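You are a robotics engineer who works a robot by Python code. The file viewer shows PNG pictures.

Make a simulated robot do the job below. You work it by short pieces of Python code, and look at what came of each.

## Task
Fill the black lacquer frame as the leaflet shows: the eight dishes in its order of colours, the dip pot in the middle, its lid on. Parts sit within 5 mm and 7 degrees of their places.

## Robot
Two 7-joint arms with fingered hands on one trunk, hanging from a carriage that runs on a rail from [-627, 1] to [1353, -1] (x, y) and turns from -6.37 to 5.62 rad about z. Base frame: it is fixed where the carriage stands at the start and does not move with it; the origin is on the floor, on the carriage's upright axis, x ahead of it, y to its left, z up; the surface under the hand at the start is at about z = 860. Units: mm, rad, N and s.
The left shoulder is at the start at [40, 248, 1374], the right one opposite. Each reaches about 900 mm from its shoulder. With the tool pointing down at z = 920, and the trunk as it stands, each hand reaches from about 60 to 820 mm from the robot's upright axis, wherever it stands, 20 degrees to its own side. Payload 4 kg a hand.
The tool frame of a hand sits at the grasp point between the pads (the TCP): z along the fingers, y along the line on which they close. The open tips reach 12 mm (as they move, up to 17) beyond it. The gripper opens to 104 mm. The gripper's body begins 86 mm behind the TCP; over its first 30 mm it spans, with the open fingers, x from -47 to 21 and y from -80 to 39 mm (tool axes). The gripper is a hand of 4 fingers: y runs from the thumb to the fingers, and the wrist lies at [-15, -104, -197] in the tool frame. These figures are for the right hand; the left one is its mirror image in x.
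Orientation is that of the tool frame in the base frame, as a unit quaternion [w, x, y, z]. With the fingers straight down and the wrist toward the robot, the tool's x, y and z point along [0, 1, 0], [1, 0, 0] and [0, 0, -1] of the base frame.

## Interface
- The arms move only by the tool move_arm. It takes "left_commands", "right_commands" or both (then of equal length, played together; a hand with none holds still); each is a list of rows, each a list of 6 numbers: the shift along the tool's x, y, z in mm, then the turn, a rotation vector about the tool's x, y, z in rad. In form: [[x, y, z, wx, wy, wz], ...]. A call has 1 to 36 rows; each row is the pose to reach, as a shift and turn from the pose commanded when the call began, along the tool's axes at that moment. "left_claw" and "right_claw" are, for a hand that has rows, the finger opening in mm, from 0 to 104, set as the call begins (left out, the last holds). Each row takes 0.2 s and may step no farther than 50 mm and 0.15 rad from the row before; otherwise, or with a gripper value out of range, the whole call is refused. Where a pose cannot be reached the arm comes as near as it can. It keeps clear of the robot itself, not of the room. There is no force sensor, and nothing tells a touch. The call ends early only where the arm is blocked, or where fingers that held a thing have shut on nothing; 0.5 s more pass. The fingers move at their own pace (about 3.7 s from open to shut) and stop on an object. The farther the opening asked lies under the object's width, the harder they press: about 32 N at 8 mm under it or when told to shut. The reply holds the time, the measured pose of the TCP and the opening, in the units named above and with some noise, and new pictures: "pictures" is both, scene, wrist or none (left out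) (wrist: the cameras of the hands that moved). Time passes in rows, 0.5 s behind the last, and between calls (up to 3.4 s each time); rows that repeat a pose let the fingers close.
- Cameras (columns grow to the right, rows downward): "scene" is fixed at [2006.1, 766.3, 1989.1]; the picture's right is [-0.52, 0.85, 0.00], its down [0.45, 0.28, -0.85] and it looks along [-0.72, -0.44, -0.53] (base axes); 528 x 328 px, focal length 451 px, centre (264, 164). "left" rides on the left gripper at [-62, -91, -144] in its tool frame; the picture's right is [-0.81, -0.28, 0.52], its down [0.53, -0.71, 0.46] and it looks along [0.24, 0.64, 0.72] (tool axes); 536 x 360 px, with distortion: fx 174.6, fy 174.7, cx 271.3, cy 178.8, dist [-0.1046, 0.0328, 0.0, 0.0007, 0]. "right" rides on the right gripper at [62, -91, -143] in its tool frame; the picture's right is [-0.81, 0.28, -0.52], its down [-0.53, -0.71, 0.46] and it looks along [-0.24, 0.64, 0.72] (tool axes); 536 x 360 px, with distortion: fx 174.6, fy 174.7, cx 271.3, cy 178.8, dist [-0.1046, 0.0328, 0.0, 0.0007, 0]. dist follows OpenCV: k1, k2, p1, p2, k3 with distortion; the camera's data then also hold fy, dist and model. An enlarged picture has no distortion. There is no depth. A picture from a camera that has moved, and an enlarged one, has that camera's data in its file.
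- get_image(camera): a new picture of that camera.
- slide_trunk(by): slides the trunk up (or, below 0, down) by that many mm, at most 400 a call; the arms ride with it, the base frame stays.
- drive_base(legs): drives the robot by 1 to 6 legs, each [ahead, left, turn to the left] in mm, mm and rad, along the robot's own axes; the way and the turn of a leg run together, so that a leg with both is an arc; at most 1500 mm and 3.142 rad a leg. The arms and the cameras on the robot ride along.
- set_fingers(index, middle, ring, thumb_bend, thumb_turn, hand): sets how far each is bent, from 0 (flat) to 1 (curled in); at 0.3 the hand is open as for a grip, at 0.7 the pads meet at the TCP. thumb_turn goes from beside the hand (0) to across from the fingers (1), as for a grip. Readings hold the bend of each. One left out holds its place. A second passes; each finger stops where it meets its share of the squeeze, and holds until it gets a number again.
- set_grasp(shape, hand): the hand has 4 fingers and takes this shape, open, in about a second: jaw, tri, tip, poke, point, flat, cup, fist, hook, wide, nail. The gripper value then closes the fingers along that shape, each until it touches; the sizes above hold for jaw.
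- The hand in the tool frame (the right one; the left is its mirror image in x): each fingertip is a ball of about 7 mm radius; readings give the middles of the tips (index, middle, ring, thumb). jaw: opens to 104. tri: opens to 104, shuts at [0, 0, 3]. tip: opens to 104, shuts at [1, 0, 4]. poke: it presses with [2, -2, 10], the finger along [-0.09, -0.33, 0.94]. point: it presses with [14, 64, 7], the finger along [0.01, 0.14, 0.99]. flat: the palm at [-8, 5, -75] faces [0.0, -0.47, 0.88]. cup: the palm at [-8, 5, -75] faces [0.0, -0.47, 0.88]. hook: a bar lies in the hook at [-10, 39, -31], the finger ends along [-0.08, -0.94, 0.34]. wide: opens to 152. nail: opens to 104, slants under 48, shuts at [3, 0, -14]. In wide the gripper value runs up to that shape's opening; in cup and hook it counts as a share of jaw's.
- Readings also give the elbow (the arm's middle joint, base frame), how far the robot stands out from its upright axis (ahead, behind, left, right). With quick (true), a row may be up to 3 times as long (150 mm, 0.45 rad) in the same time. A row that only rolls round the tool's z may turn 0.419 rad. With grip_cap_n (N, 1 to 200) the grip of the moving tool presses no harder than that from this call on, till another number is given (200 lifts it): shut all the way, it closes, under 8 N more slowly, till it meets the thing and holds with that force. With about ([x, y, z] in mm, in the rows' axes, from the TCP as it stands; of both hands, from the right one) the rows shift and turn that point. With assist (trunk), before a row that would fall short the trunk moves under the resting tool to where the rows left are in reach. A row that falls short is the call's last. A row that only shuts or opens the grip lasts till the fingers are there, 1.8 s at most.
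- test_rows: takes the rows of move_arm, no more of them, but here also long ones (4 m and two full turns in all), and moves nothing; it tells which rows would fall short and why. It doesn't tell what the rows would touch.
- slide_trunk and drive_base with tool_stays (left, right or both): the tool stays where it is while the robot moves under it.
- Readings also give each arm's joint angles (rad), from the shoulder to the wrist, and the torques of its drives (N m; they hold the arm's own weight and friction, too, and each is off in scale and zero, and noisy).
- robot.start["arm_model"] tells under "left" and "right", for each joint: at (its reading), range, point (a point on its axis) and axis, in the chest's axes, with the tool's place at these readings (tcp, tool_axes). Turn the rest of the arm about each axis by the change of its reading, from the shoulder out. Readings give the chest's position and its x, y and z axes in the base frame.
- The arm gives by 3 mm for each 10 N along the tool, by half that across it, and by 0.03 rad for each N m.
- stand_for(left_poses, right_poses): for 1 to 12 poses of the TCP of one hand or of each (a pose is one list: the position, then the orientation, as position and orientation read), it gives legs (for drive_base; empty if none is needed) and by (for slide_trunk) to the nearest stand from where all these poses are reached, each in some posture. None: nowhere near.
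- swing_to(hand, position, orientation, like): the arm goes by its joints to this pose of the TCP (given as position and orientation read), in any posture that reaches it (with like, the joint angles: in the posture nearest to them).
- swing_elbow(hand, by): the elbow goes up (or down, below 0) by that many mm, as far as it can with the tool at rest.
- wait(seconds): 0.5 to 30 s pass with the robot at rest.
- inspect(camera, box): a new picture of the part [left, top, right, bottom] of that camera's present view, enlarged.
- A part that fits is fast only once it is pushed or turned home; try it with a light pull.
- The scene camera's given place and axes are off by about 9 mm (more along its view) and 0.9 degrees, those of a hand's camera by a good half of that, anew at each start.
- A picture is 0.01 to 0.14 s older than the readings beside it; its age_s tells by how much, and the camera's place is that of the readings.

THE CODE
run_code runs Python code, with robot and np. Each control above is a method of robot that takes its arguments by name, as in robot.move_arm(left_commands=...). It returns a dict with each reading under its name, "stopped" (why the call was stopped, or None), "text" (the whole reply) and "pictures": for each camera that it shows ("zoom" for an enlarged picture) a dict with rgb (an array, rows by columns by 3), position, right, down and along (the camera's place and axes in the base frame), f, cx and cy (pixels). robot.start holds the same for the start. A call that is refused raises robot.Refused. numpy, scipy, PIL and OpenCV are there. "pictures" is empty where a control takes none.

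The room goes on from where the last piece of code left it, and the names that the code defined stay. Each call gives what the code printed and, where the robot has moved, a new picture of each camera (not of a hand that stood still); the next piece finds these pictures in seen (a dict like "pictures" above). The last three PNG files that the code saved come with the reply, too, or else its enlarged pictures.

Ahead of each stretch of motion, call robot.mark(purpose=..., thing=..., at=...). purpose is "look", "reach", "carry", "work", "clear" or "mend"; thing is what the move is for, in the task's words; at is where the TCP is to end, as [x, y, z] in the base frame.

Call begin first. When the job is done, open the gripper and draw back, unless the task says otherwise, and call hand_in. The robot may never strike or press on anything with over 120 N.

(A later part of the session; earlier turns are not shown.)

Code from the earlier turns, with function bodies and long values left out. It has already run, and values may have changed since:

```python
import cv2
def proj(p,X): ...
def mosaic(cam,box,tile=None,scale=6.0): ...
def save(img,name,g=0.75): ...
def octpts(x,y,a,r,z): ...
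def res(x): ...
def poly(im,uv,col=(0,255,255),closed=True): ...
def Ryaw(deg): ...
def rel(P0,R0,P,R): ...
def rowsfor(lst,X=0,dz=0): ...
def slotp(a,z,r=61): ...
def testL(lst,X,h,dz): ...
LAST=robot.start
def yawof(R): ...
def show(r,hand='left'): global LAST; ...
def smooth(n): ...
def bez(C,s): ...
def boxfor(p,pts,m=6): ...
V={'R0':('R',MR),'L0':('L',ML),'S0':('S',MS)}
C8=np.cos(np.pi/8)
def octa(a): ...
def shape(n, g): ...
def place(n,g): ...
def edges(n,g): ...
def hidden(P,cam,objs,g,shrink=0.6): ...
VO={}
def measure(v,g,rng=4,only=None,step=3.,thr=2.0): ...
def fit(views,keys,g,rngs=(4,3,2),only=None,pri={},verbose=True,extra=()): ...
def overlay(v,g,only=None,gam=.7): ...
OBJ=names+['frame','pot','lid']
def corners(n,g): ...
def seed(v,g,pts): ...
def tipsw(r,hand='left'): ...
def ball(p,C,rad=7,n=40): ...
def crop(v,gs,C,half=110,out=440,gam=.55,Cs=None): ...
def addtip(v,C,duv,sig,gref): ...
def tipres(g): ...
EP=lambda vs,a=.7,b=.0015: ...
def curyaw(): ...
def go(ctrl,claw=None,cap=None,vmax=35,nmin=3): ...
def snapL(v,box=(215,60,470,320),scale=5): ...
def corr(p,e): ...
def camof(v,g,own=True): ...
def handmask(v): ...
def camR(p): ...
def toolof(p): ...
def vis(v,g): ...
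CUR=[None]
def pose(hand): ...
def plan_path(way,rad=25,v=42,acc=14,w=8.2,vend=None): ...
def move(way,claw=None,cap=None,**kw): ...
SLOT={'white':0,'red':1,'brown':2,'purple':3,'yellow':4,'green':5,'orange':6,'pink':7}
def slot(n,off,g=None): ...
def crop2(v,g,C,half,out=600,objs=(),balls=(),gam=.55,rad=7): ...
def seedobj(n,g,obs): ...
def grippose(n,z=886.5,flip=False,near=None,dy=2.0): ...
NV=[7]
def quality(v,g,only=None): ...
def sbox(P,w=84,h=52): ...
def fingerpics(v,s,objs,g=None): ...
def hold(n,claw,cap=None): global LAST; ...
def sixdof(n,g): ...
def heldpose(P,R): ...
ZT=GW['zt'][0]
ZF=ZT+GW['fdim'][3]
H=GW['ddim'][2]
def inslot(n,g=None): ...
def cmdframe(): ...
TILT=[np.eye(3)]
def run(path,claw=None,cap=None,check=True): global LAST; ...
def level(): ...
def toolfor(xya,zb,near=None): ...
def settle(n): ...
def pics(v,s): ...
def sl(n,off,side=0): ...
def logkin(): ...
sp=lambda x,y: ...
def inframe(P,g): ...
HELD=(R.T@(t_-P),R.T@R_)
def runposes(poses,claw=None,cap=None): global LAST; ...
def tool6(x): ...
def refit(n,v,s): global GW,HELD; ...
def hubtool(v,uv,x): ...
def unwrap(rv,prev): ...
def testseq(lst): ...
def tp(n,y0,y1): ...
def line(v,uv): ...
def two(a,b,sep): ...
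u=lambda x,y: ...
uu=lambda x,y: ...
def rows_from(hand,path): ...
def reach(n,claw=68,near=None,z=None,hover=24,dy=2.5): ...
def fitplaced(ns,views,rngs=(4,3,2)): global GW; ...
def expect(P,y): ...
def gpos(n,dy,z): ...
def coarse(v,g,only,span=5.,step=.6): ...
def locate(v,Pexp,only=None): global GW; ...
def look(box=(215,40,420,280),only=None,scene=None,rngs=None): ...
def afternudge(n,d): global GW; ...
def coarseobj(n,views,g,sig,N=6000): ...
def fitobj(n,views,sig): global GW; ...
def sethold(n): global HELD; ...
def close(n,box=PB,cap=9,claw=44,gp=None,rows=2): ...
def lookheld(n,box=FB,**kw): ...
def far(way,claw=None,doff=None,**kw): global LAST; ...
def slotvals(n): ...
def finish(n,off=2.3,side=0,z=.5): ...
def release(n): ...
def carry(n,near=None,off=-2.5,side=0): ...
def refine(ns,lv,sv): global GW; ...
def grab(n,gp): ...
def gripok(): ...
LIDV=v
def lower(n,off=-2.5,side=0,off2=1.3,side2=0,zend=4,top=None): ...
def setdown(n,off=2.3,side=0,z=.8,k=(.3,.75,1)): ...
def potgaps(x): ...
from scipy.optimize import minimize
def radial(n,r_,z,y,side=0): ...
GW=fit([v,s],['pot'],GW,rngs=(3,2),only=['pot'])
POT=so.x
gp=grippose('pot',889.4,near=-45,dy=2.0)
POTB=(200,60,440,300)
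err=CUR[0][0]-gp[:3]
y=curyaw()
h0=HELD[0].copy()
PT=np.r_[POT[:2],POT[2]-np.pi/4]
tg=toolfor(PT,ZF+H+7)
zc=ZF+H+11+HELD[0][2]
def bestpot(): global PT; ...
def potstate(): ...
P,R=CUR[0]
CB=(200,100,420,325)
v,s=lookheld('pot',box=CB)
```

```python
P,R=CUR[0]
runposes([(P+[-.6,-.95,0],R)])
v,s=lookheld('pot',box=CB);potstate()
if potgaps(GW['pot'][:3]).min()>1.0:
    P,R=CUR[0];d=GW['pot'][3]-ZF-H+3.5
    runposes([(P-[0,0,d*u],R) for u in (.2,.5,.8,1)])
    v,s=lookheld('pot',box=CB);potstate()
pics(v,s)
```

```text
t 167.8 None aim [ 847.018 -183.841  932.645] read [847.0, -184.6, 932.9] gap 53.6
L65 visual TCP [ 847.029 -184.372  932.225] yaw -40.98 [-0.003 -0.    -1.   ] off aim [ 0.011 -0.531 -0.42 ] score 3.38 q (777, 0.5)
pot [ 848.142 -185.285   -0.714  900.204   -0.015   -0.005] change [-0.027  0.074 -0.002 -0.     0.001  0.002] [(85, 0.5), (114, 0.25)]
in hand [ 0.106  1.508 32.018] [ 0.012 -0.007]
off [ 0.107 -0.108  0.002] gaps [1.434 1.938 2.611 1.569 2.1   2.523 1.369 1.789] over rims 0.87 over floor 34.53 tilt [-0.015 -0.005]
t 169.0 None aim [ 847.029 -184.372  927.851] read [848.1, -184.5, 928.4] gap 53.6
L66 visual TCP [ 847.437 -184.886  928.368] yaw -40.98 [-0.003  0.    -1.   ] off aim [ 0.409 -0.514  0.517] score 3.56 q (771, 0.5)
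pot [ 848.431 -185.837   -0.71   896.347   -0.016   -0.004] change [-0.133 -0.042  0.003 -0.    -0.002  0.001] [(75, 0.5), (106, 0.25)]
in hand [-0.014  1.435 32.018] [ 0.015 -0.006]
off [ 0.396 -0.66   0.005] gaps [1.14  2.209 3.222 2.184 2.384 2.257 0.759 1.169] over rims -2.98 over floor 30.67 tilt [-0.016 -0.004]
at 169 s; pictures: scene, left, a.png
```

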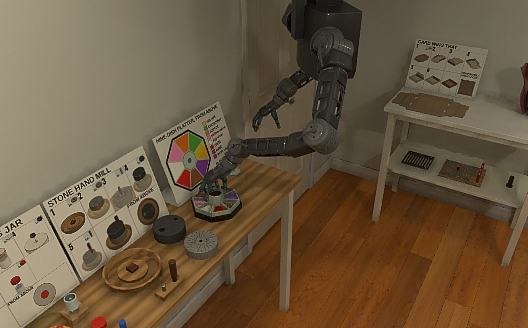

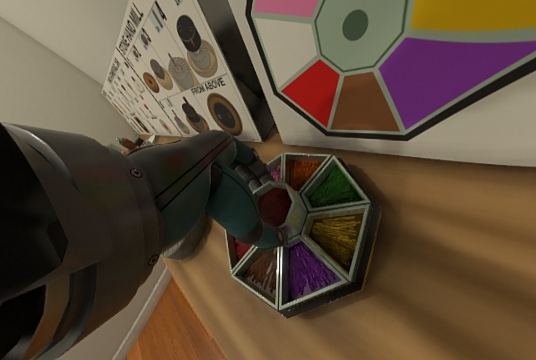

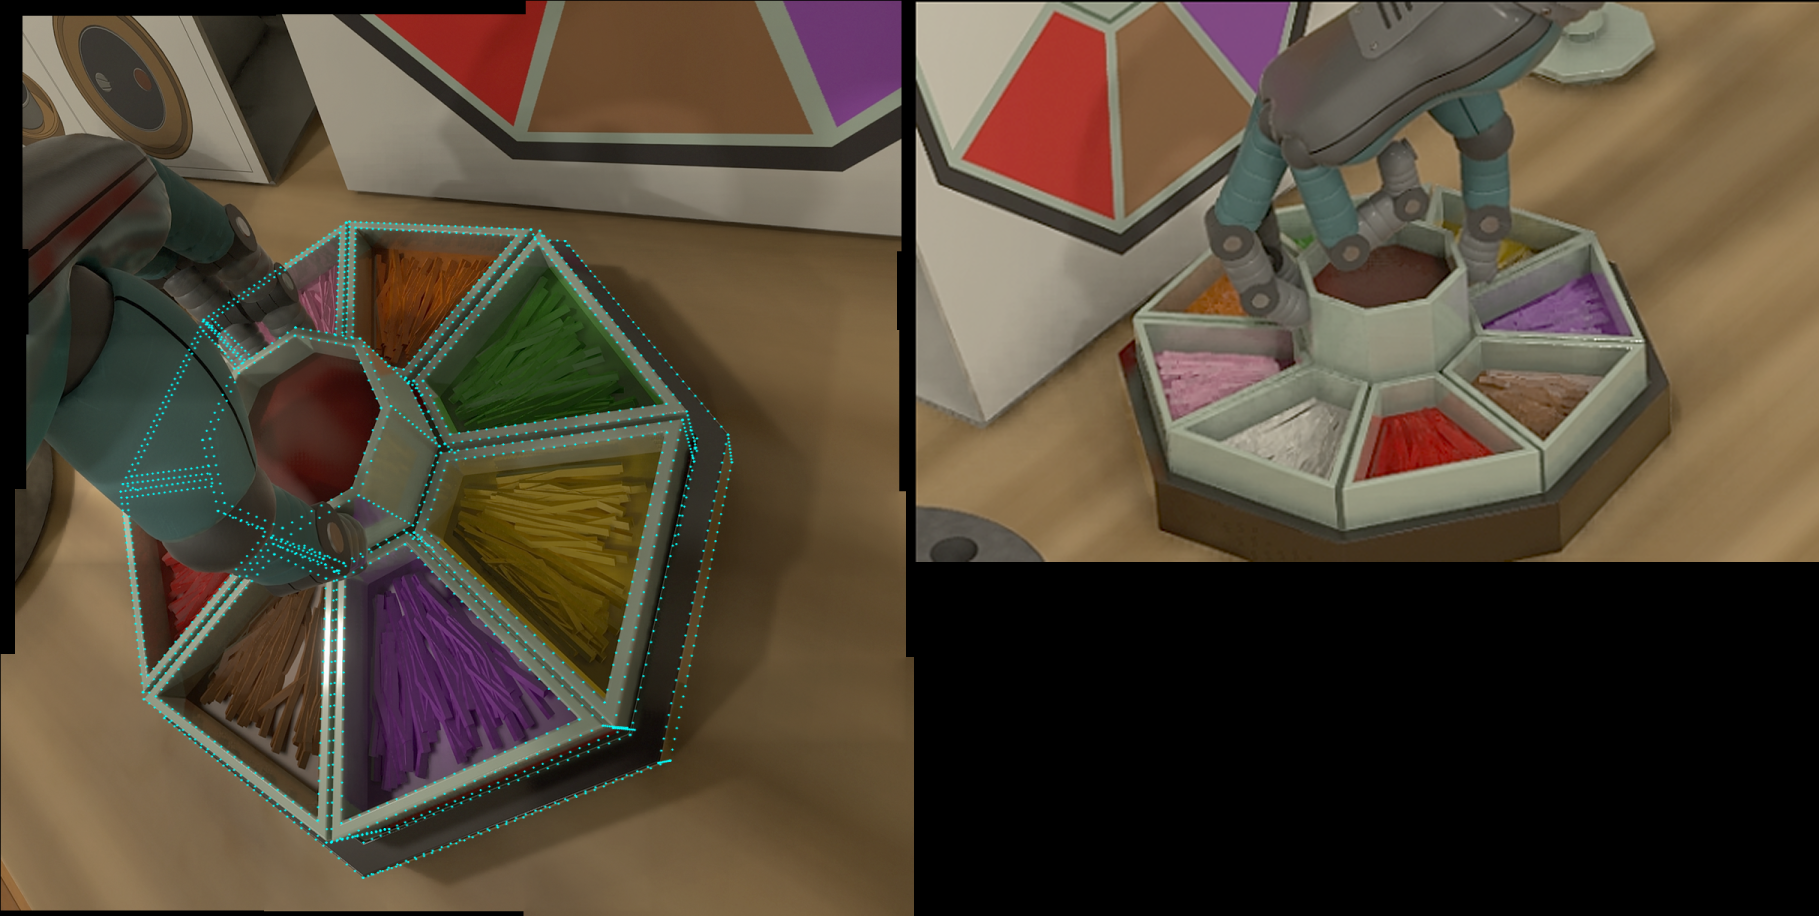

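```python
P,R=CUR[0];d=np.array([-.3,.4,912.5-P[2]])
runposes([(P+d*u,R) for u in smooth(6)])
v,s=lookheld('pot',box=CB);potstate()
assert np.abs(GW['pot'][4:]).max()<.04
hold(4,44,1)
v,s=lookheld('pot',box=CB);potstate();pics(v,s)
```

```text
t 170.5 None aim [ 847.137 -184.486  912.5  ] read [847.7, -184.4, 914.2] gap 53.6
L67 visual TCP [ 847.801 -184.586  913.382] yaw -41.05 [-0.001 -0.002 -1.   ] off aim [ 0.664 -0.1    0.882] score 3.42 q (754, 0.75)
pot [ 849.156 -185.303   -0.706  881.451   -0.003   -0.013] change [ 0.308  0.306  0.005  0.086  0.013 -0.006] [(54, 0.75), (89, 0.25)]
in hand [ 0.419  1.467 31.931] [ 0.001 -0.012]
off [ 1.121 -0.126  0.009] gaps [0.339 1.369 2.738 2.439 3.189 3.089 1.195 0.926] over rims -17.88 over floor 15.77 tilt [-0.003 -0.013]
t 171.8 None gap 56.0 [[-8.3, 33.9, 3.9], [9.1, 32.9, 4.5], [25.4, -6.0, -59.2], [0.1, -38.0, 3.1]] [0.49, 0.5, 0.97, 0.47, 1.0]
L68 visual TCP [ 847.303 -184.742  913.253] yaw -41.05 [ 0.001 -0.002 -1.   ] off aim [-0.498 -0.156 -0.129] score 3.44 q (728, 0.5)
pot [ 848.688 -184.656   -0.708  881.069    0.01    -0.015] change [-0.024  0.808 -0.001 -0.255  0.013 -0.001] [(58, 0.25), (82, 0.25)]
in hand [ 1.013  0.918 32.185] [-0.012 -0.013]
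off [0.653 0.52  0.007] gaps [0.784 1.174 2.074 1.648 2.763 3.287 1.889 1.719] over rims -18.26 over floor 15.39 tilt [ 0.01  -0.015]
at 172 s; pictures: scene, left, a.png
```

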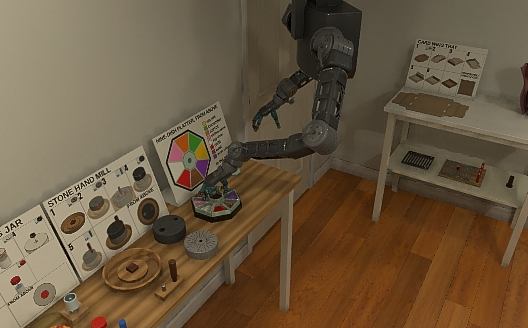

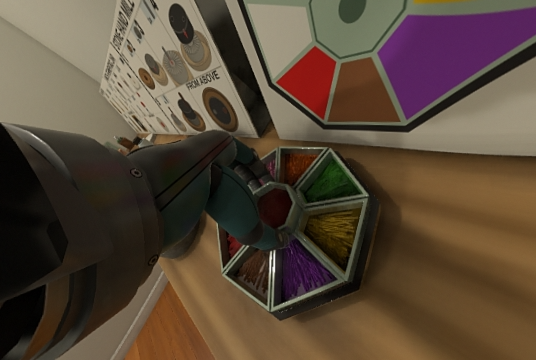

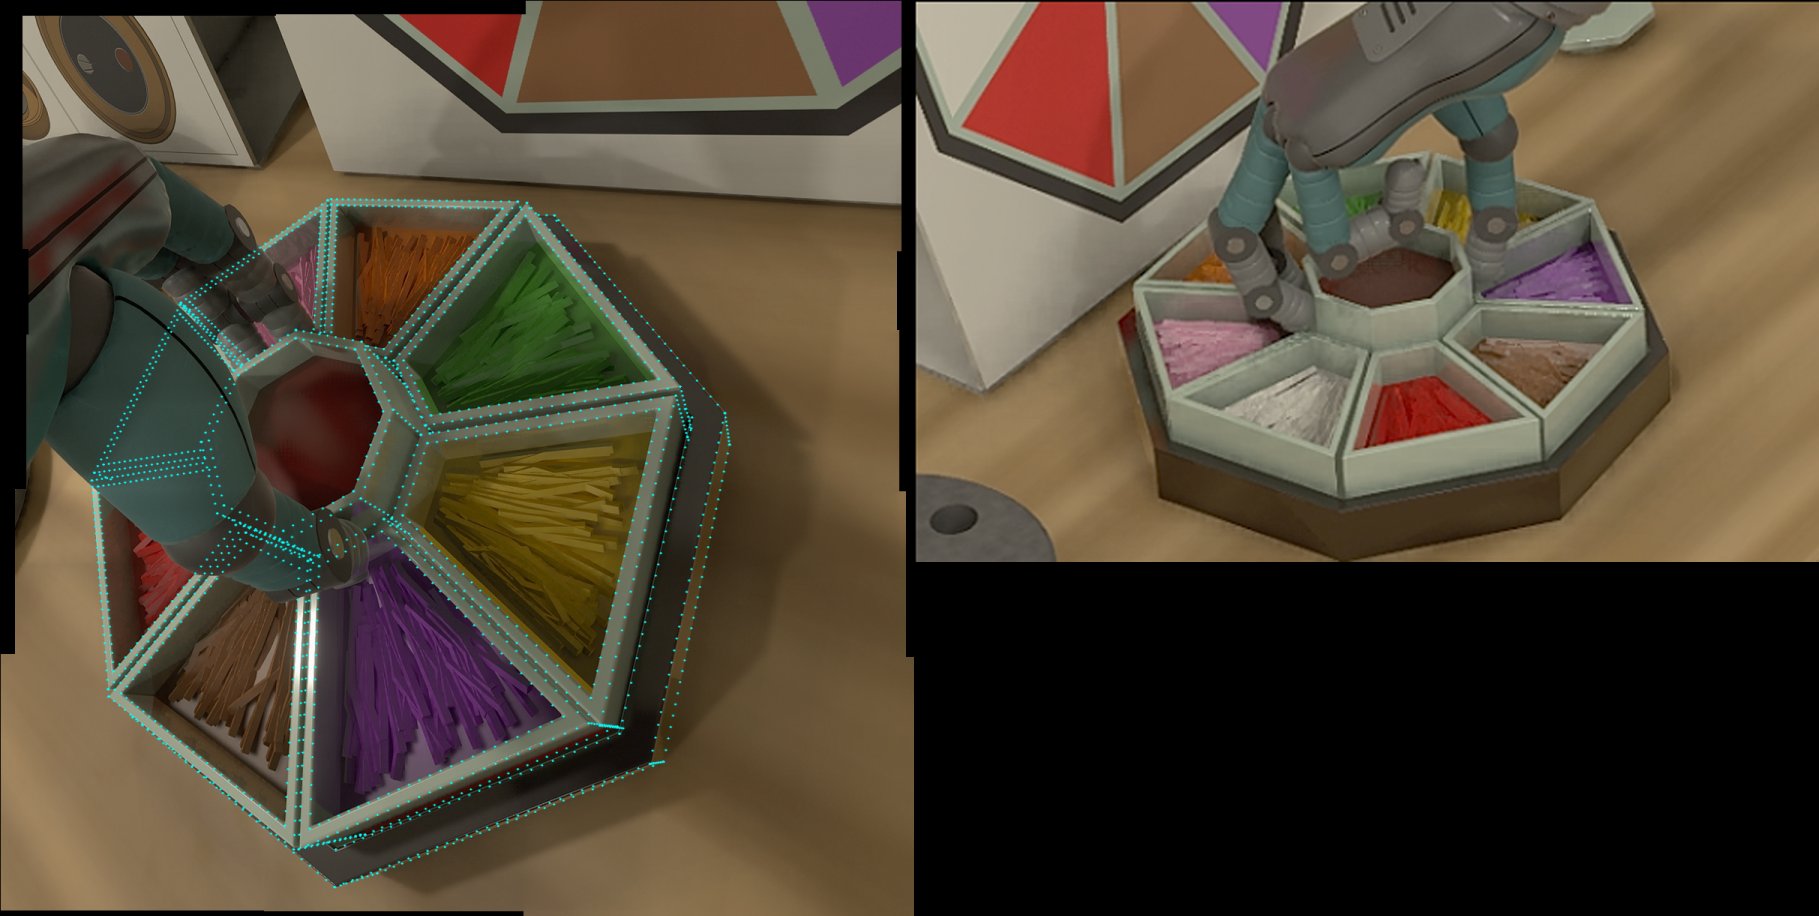

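```python
v,s=lookheld('pot',box=CB);potstate()
P,R=CUR[0]
r=runposes([(P+[-.3,-.2,-1.0],R)]*4,claw=60);print(r['left_fingertips'])
v,s=look(CB,scene=sbox(CUR[0][0]-[0,0,15]),only=[o for o in OBJ if o!='pot'])
GW['pot']=np.r_[PT,ZF,0,0];pics(v,s)
```

```text
L69 visual TCP [ 847.302 -184.745  913.256] yaw -41.05 [ 0.001 -0.002 -1.   ] off aim [-0.001 -0.003  0.003] score 3.38 q (730, 0.5)
pot [ 848.639 -184.638   -0.71   881.073    0.01    -0.014] change [-0.044  0.022 -0.002  0.001 -0.001  0.002] [(57, 0.5), (83, 0.25)]
in hand [ 1.     0.87  32.184] [-0.011 -0.011]
off [0.604 0.538 0.005] gaps [0.857 1.166 2.047 1.572 2.689 3.295 1.937 1.795] over rims -18.26 over floor 15.39 tilt [ 0.01  -0.014]
t 173.1 None aim [ 847.002 -184.945  912.256] read [847.9, -184.8, 913.7] gap 59.8
[[-6.9, 37.2, 4.1], [9.2, 34.8, 3.3], [25.3, -5.9, -57.7], [0.2, -38.4, 3.3]]
L70 visual TCP [ 847.375 -184.841  912.902] yaw -41.16 [ 0.002 -0.003 -1.   ] off aim [0.373 0.104 0.646] score 3.48 q (718, 0.75)
at 173 s; pictures: scene, left, a.png
```

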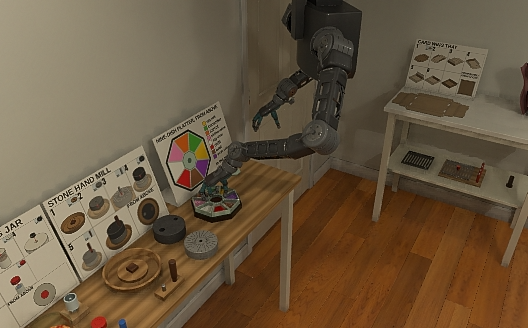

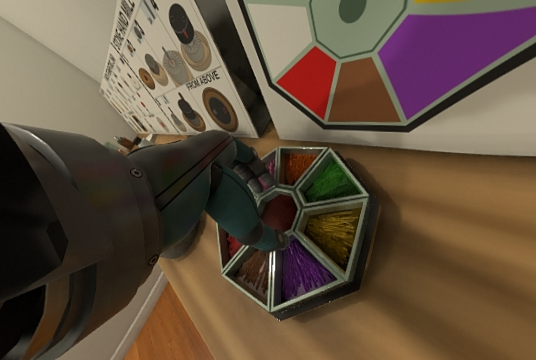

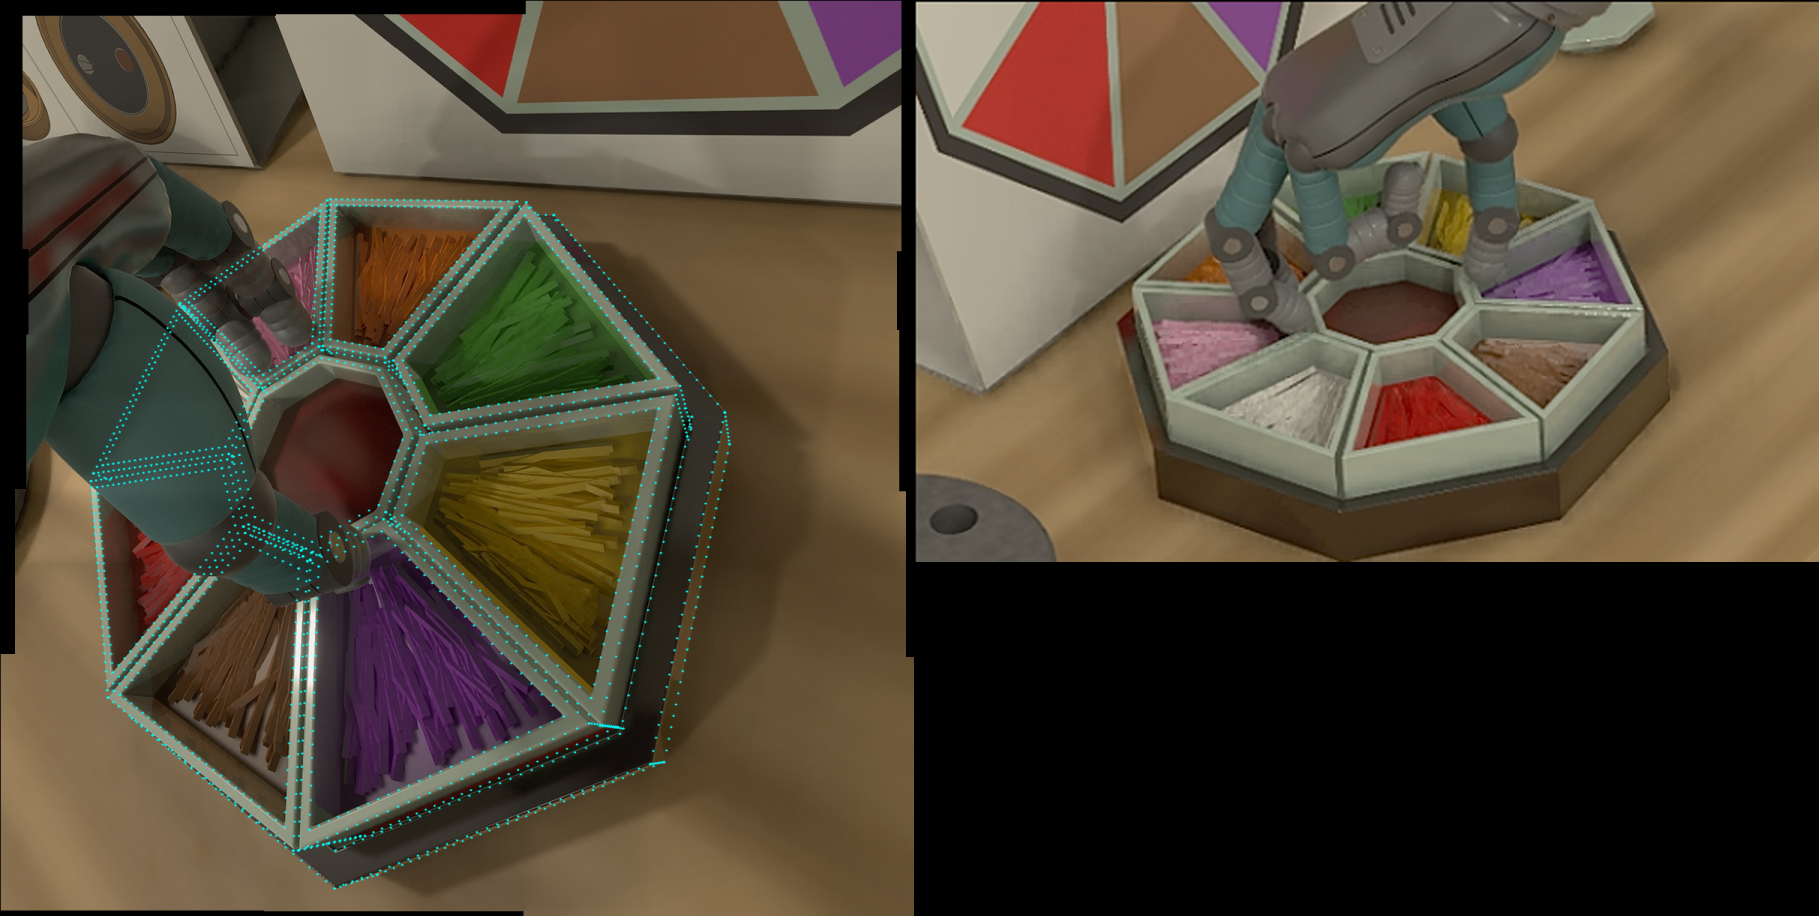

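```python
fitobj('pot',[v,s],[.8,.8,.02,.6,.01,.01]);potstate()
V['R4']=('R',mosaic('right',[165,60,207,92],tile=(42,32),scale=6));VO['R4']=list(OBJ);GW['eR4']=GW['eR2']
V['SL']=('S',mosaic('scene',sbox([*GW['lid'][:2],865])));VO['SL']=list(OBJ)
def lidpics(kn,plug,views=('R4','SL','L15','L4','L59',LIDV)):
    ims=[];c=GW['lid'];t=np.linspace(0,2*np.pi,40,endpoint=False)
    for vv in views:
        p=camof(vv,GW);C=np.array([c[0],c[1],ZT+12]);half=np.abs(proj(p,octpts(c[0],c[1],0,34,ZT+9))-proj(p,C)).max()
        im,M=crop2(vv,GW,C,half)
        for rad,z in kn:
            for q in proj(p,np.c_[c[0]+rad*np.cos(t),c[1]+rad*np.sin(t),np.full(40,ZT+z)])*M[0,0]+M[:,2]: cv2.circle(im,tuple(np.round(q).astype(int).tolist()),1,(255,255,0),-1)
        for a,z in plug: poly(im,proj(p,octpts(c[0],c[1],c[2]+np.pi/8,a/C8,ZT+z))*M[0,0]+M[:,2],(0,255,255))
        ims.append(im)
    save(np.vstack([np.hstack(ims[:3]),np.hstack(ims[3:])]),'a.png',1)
lidpics([(9,26),(9,16)],[(25,0)])
```

```text
pot [ 848.279 -183.604   -0.713  865.368   -0.003   -0.003] change [ 0.245  1.573  0.002 -0.311 -0.003 -0.003] [(53, 0.25), (64, 0.26)]
off [0.245 1.573 0.002] gaps [1.193 0.573 0.948 0.59  2.372 3.88  3.034 2.785] over rims -33.96 over floor -0.31 tilt [-0.003 -0.003]
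at 173 s; pictures: a.png
```

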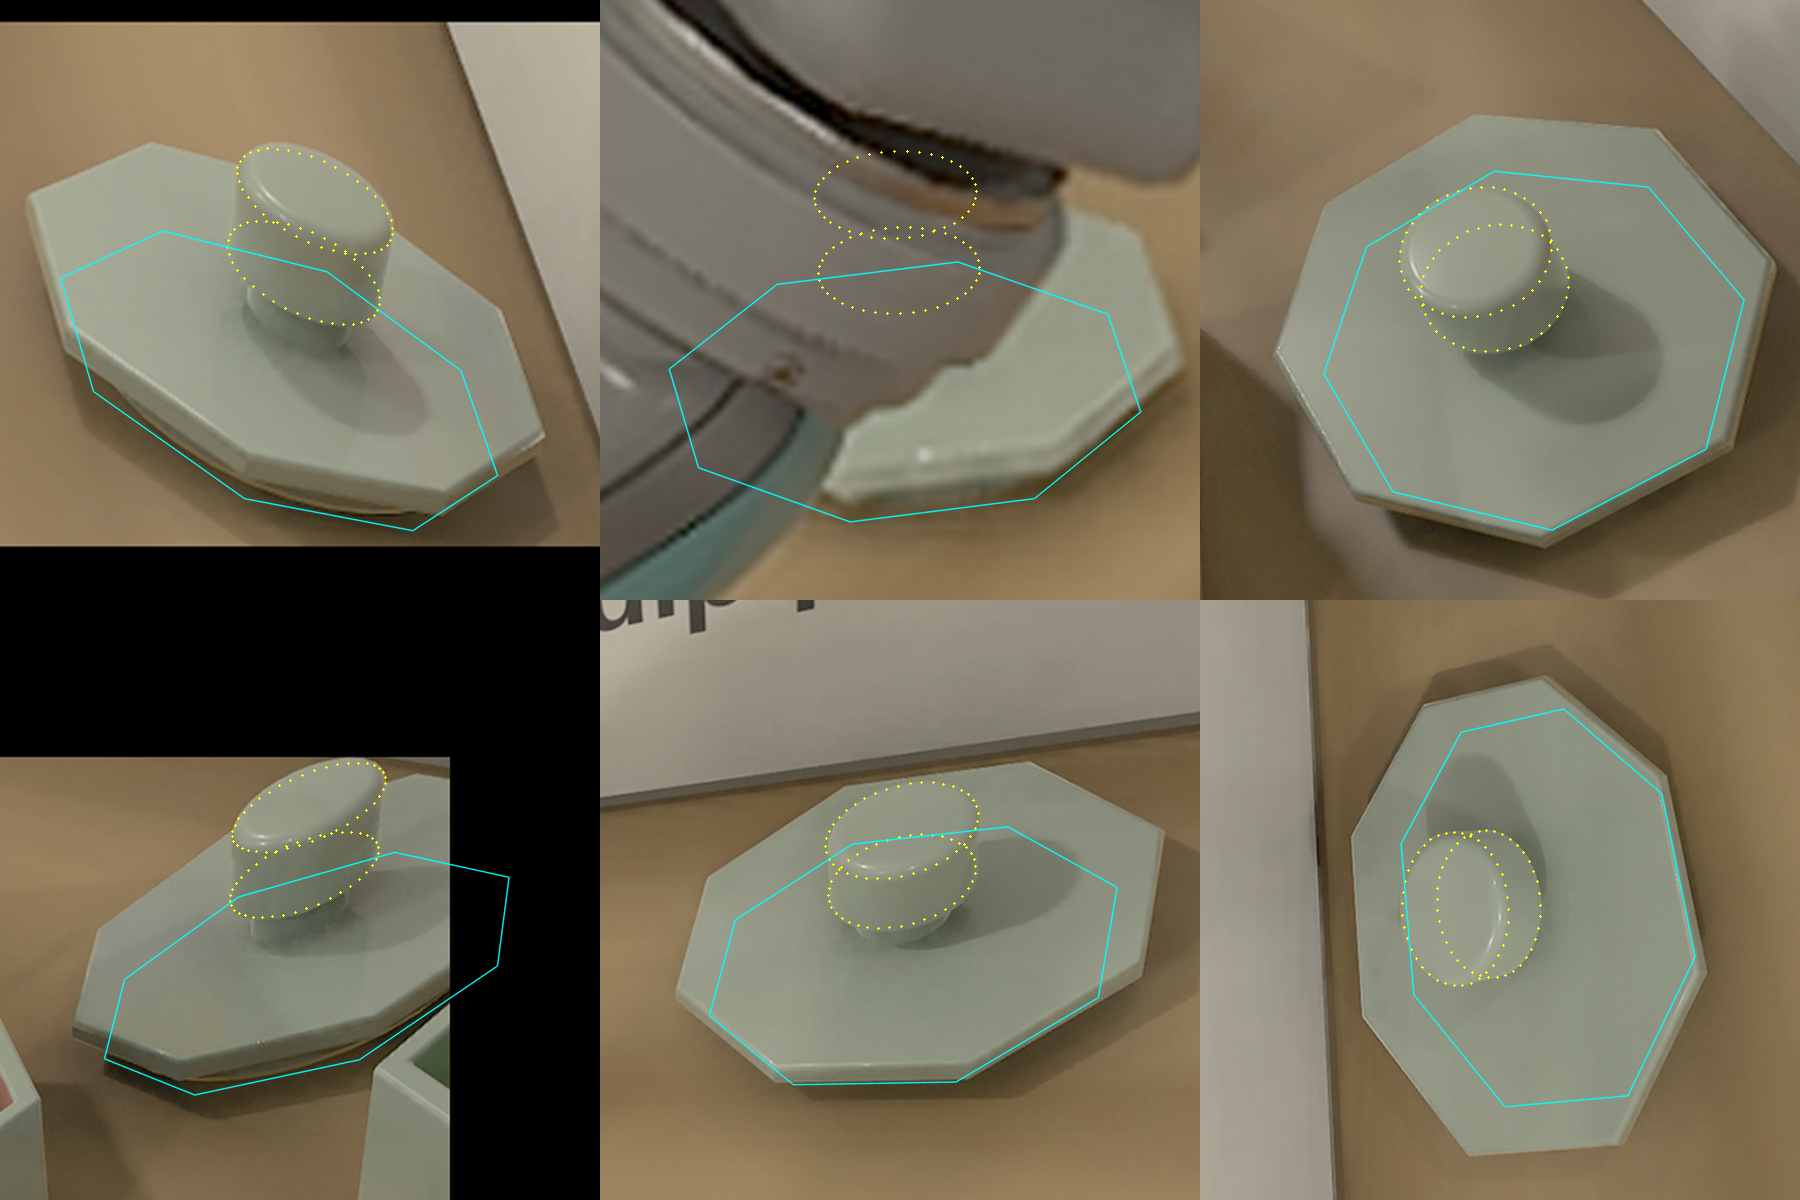

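```python
GW['ldim'][2]=6.;GW['pot']=np.r_[GW['pot'][:3],ZF,0,0]
def lidpose(z,y=-22,dy=3.):
    c=GW['lid'];return [c[0]-dy*np.cos(np.radians(y)),c[1]-dy*np.sin(np.radians(y)),z,y]
P=CUR[0][0];gp=lidpose(883.5)
robot.mark(purpose='reach',thing='lid',at=[float(a) for a in gp[:3]])
hp=lidpose(905)
far([[P[0],P[1],936,curyaw()],[hp[0],hp[1]+4,932,hp[3]],hp],doff=[0,.5,0],rad=[10,25],v=40,acc=8)
v,s=look((200,40,420,290),scene=sbox(gp[:3]));logkin();pics(v,s)
```

```text
t 176.6 16 rows, aim [ 601.4 -268.5  905.   -22. ] read [603.4, -269.4, 905.6] -22.0 gap 60.3 q [ 0.29  0.23 -1.23  1.58 -0.3  -1.49  1.64] [630.8, 109.2, 1168.7] [[-6.9, 37.2, 4.1], [9.3, 37.5, 3.4], [25.0, -7.1, -55.2], [0.4, -38.5, 2.7]]
L71 visual TCP [ 603.817 -269.993  901.791] yaw -22.04 [-0.  0. -1.] off aim [ 2.376 -1.503 -3.209] score 3.57 q (38, 0.5)
vis-cmd [ 2.168 -0.524 -2.961] yaw -21.996147258229655
at 177 s; pictures: scene, left, a.png
```

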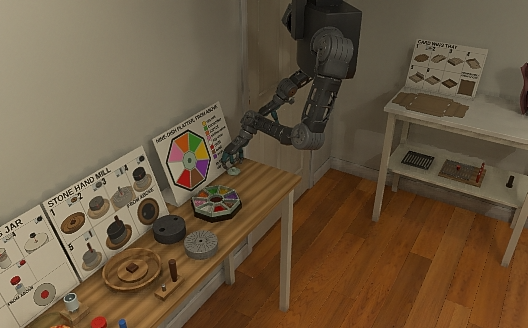

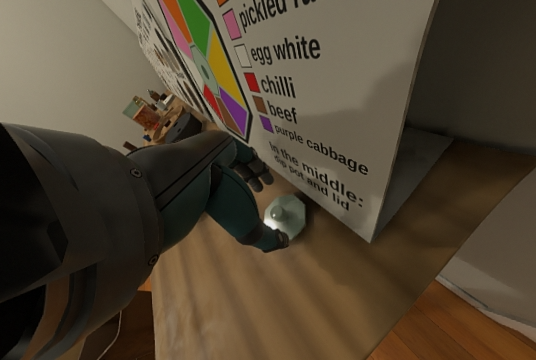

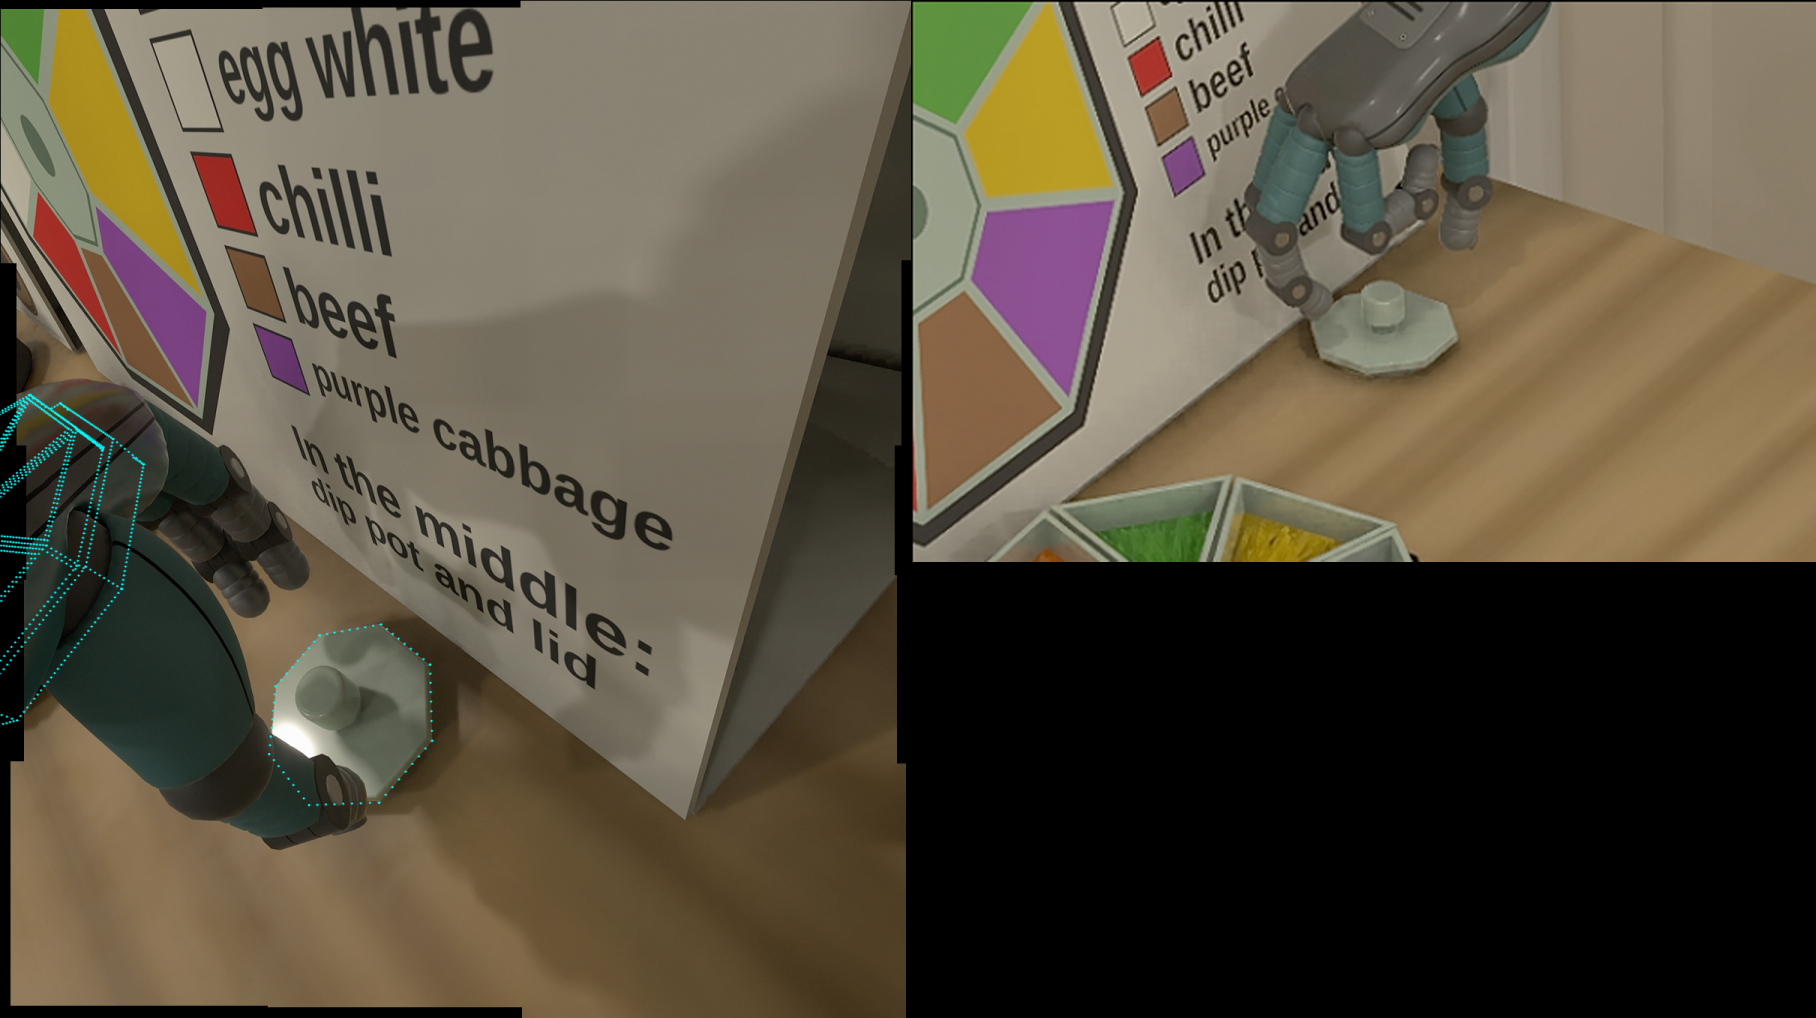

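```python
def locz(v):
    global GW
    zc=cmdframe()[0][2]
    GW=fit([v],['e'+v],GW,rngs=(4,3,3),pri={'e'+v:(np.zeros(6),np.array([3,3,3,.0015,.0015,.0015]))},only=['lid'],extra=[lambda g:np.array([(vis(v,g)[0][2]-zc)/.15])],verbose=False)
    CUR[0]=vis(v,GW);print('TCP',CUR[0][0],'lid in tool',CUR[0][1].T@(place('lid',GW)[0]-CUR[0][0]))
locz(v);TILT[0]=np.eye(3)
move([gp],claw=32,cap=8,v=5,acc=3)
LB=(215,130,359,274)
v,s=look(LB,scene=sbox(gp[:3]));locz(v);print(LAST['left_fingertips'])
def lidviews(v,s):
    V['R5']=('R',mosaic('right',[150,45,222,95],tile=(72,50),scale=6));GW['eR5']=GW['eR2']
    C=place('lid',GW)[0]+[0,0,20]
    save(np.hstack([crop2(v,GW,C,150,objs=['lid'])[0],crop2(s,GW,C,65)[0],crop2('R5',GW,C,130)[0]]),'a.png',1)
lidviews(v,s)
```

```text
TCP [ 601.986 -269.883  904.538] lid in tool [ 1.185  2.002 46.818]
t 178.4 7 rows, aim [ 601.4 -268.5  883.5  -22. ] read [601.5, -267.7, 882.9] -22.0 gap 31.0 q [ 0.29  0.22 -1.25  1.51 -0.3  -1.45  1.68]
L72 visual TCP [ 604.491 -267.971  880.047] yaw -21.90 [-0.001 -0.001 -1.   ] off aim [ 3.05   0.52  -3.453] score 3.48 q (24, 0.25)
TCP [ 602.244 -267.79   883.835] lid in tool [-0.936  2.548 26.117]
[[-9.4, 23.0, 4.1], [8.4, 22.9, 4.3], [25.3, -6.8, -56.1], [0.5, -23.4, 2.4]]
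at 178 s; pictures: scene, left, a.png
```

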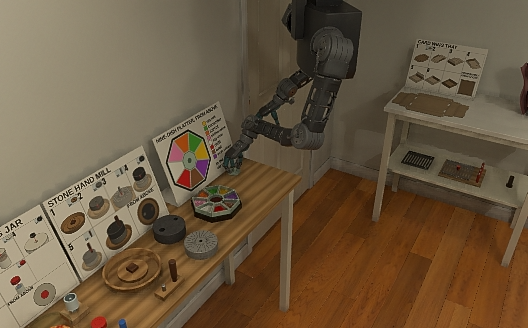

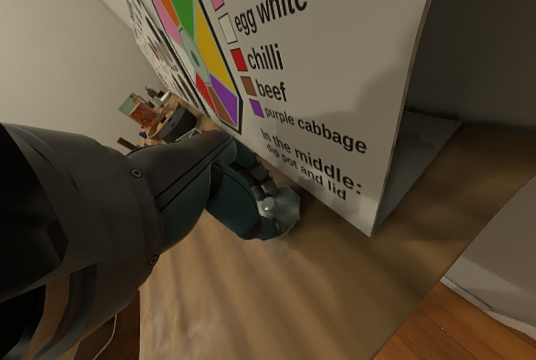

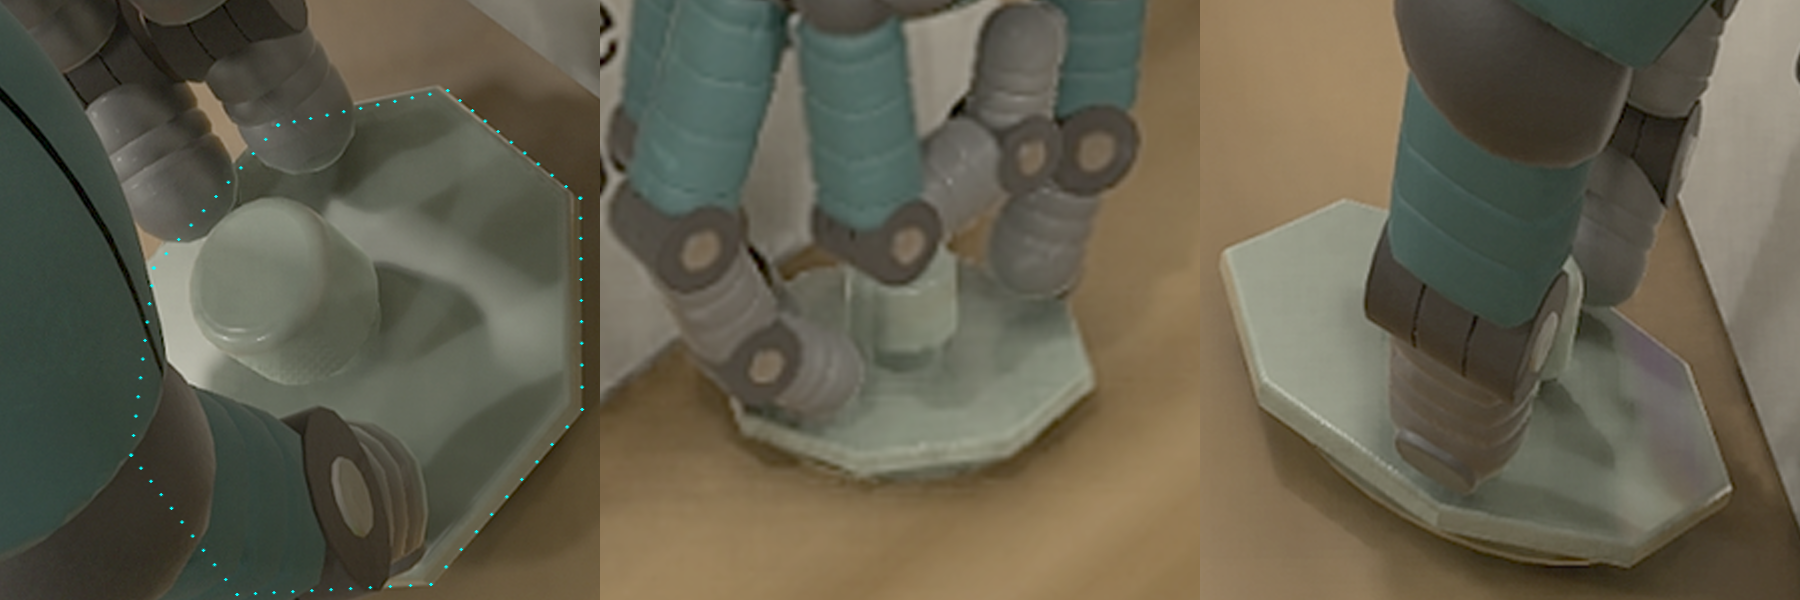

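```python
def edges(n,g):
    o,i,H,B=shape(n,g);t,R=place(n,g);E=[];K=[]
    def ring(p,z,k):
        P=np.c_[p,np.full(len(p),z)]
        for j in range(len(p)): E.append([P[j],P[(j+1)%len(p)]]);K.append(k)
    ring(o,H,'to')
    if i is not None:
        ring(i,H,'ti');ring(o,B,'bo')
        for p in o: E.append([[*p,B],[*p,H]]);K.append('v')
    else: ring(o,B,'bo')
    if n.startswith('frame'): ring(i,g['fdim'][3],'fl')
    return np.array(E)@R.T+t,K
for vv in ('L15','L59','L3',LIDV,'R4','S71'): VO[vv]=['lid']
GW=fit(['L15','L59','L3',LIDV,'R4','S71'],['ldim','lid'],GW,rngs=(2,2),only=['lid'])
hold(4,4,5)
NV[0]+=1;v='L%d'%NV[0];s='S%d'%NV[0];snapL(v,LB);handmask(v);V[s]=('S',mosaic('scene',sbox(gp[:3])));VO[s]=list(OBJ)
GW['e'+v]=np.r_[camR(V[v][1]).T@(CUR[0][0]-toolof(V[v][1])[0]),0,0,0]
lidviews(v,s)
```

```text
{'L15': (84, 0.26), 'L59': (69, 1.24), 'L3': (75, 0.36), 'L40': (82, 0.49), 'R4': (76, 0.39), 'S71': (67, 0.25)}
ldim [28.8453  9.4656  5.9097] +- [0.019  0.0476 0.1155]
lid [ 604.2153 -269.6037   -0.0045] +- [0.0296 0.0331 0.0028]
t 180.3 None gap 9.7 [[-9.4, 9.7, 4.0], [9.7, 12.1, 4.0], [25.6, -6.2, -61.7], [0.5, -14.8, 3.6]] [0.67, 0.67, 0.99, 0.65, 1.0]
at 180 s; pictures: scene, left, a.png
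```

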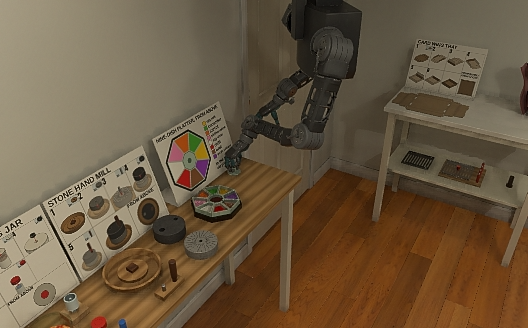

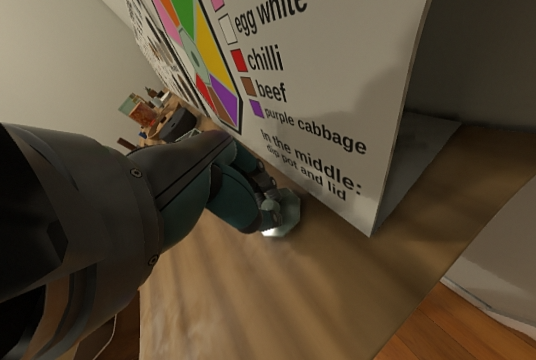

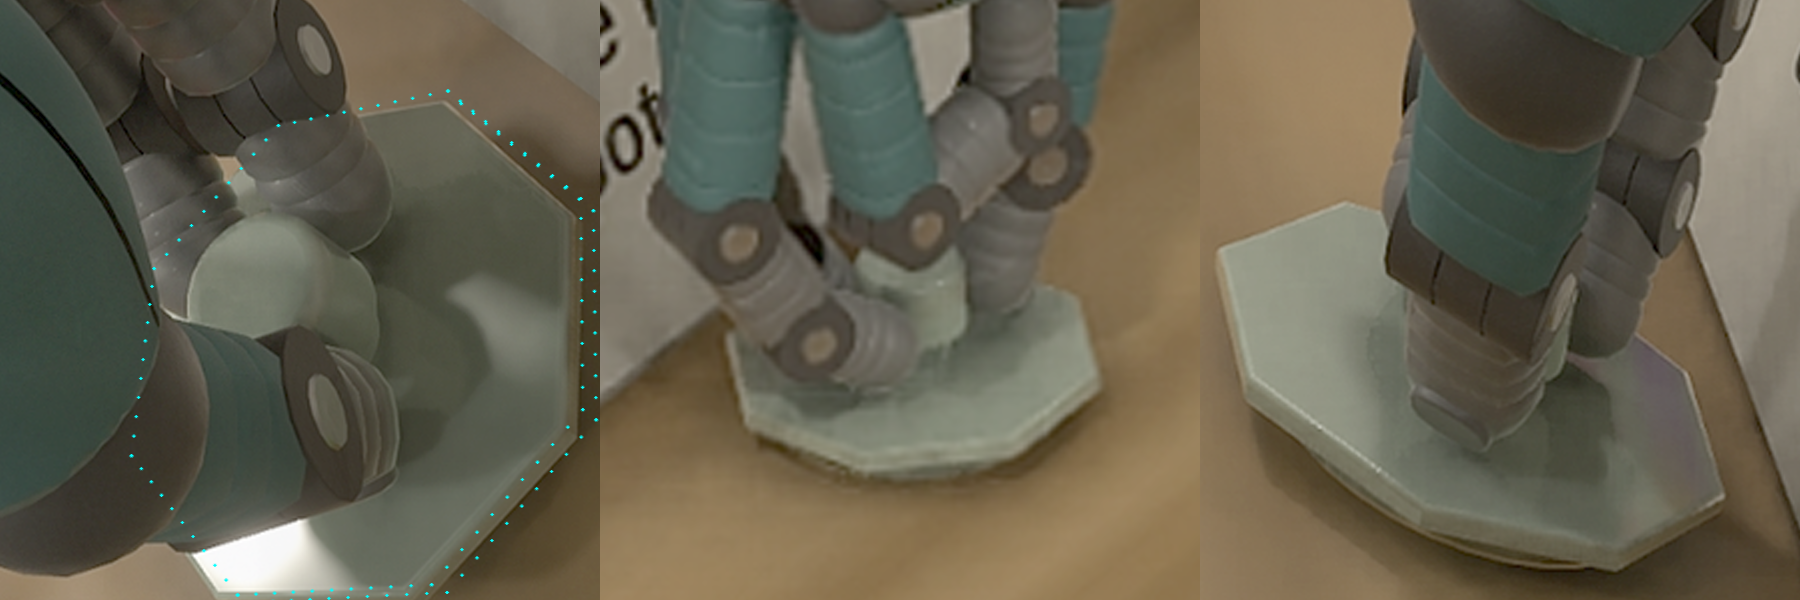

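```python
import inspect as _ins
print(CUR[0], curyaw(), HELD, GW['lid'], GW['pot'], v, s)
```

```text
(array([ 602.244, -267.79 ,  883.835]), array([[ 0.373,  0.928, -0.001],
       [ 0.928, -0.373, -0.   ],
       [-0.001, -0.001, -1.   ]])) -21.89880759809694 (array([ 1.   ,  0.87 , 32.184]), array([[ 0.006,  1.   , -0.011],
       [ 1.   , -0.007, -0.011],
       [-0.011, -0.011, -1.   ]])) [ 604.215 -269.604   -0.004] [ 848.279 -183.604   -0.713  865.679    0.       0.   ] L73 S73
at 180 s; pictures: none, as the robot has not moved
```

```python
fitobj('lid',[v,s],[1.5,1.5,.05,.15,.004,.004]); sethold('lid')
print(HELD)
print(np.degrees(GW['lid'][2]))
print(toolfor([848.28,-183.6,0.072],893.4))
pics(v,s)
```

```text
lid [ 604.491 -267.942   -0.029  857.66     0.002    0.014] change [ 0.276  1.661 -0.024 -0.056  0.002  0.014] [(45, 0.75), (77, 1.5)]
in hand [ 0.715  2.174 26.172] [0.002 0.013]
(array([ 0.715,  2.174, 26.172]), array([[ 0.346,  0.938,  0.002],
       [ 0.938, -0.346,  0.013],
       [ 0.012, -0.002, -1.   ]]))
-1.6486615113520455
[np.float64(845.9932747145451), np.float64(-183.68320864168376), np.float64(919.5724011577439), np.float64(-16.125838839126203)]
at 180 s; pictures: a.png
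```

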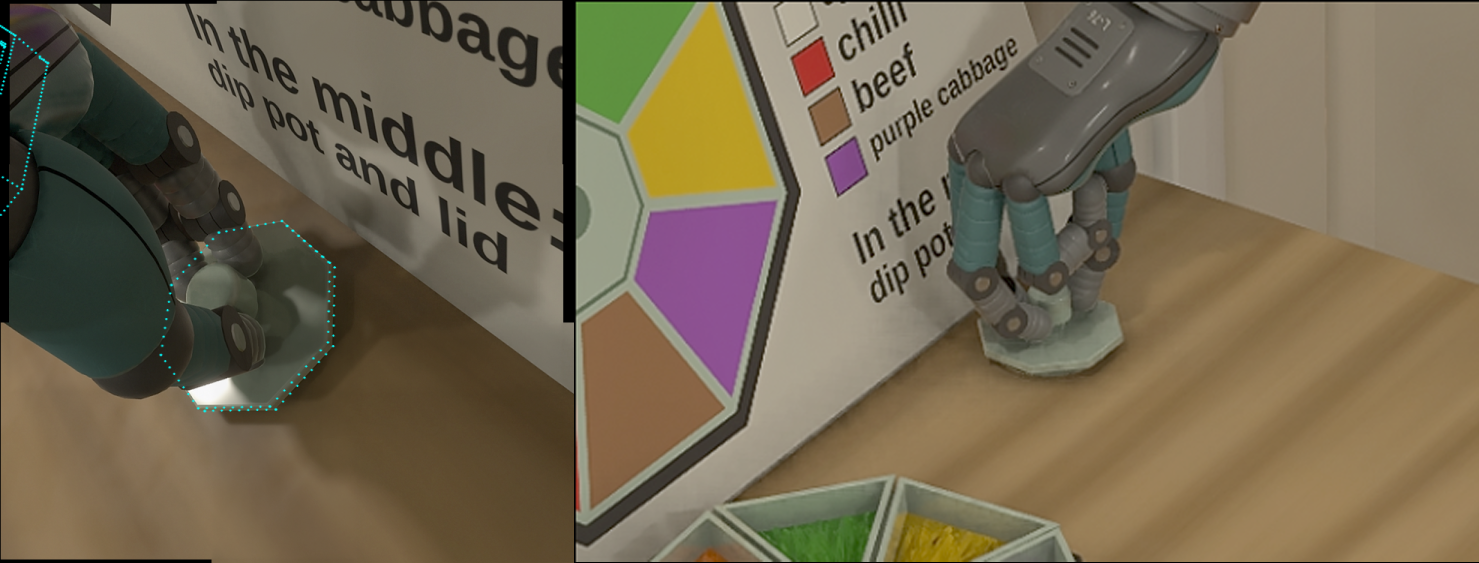

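```python
robot.mark(purpose='carry',thing="dip pot's lid",at=[846,-183.7,919.6])
TILT[0]=np.eye(3)
P=CUR[0][0]
far([[P[0],P[1],P[2]+22,curyaw()]],v=10,acc=4)
v,s=lookheld('lid',box=CB)
pics(v,s)
```

```text
t 181.8 6 rows, aim [ 602.2 -267.8  905.8  -21.9] read [600.9, -267.8, 906.5] -22.0 gap 11.0 q [ 0.29  0.24 -1.24  1.59 -0.3  -1.5   1.65] [635.5, 108.3, 1171.2] [[-9.4, 9.7, 4.0], [9.7, 12.1, 4.0], [25.5, -4.4, -64.0], [-0.6, -15.0, 2.7]]
code50:16: RuntimeWarning: Mean of empty slice.
  best.append((np.minimum(np.abs(gx[y,x]*NN[:,0]+gy[y,x]*NN[:,1]),4).mean(),*d))
numpy/_core/_methods.py:144: RuntimeWarning: invalid value encountered in scalar divide
  ret = ret.dtype.type(ret / rcount)
L74 visual TCP [ 597.244 -272.79   902.635] yaw -21.96 [ 0.001 -0.003 -1.   ] off aim [-5.  -5.  -3.2] score nan q (0, None)
lid [ 598.41  -273.034   -0.004  877.887   -0.013    0.035] change [-1.131 -0.019  0.026  1.422 -0.012  0.024] [(44, 0.5), (54, 1.25)]
in hand [ 0.271  1.134 24.75 ] [0.023 0.03 ]
at 182 s; pictures: scene, left, a.png
```

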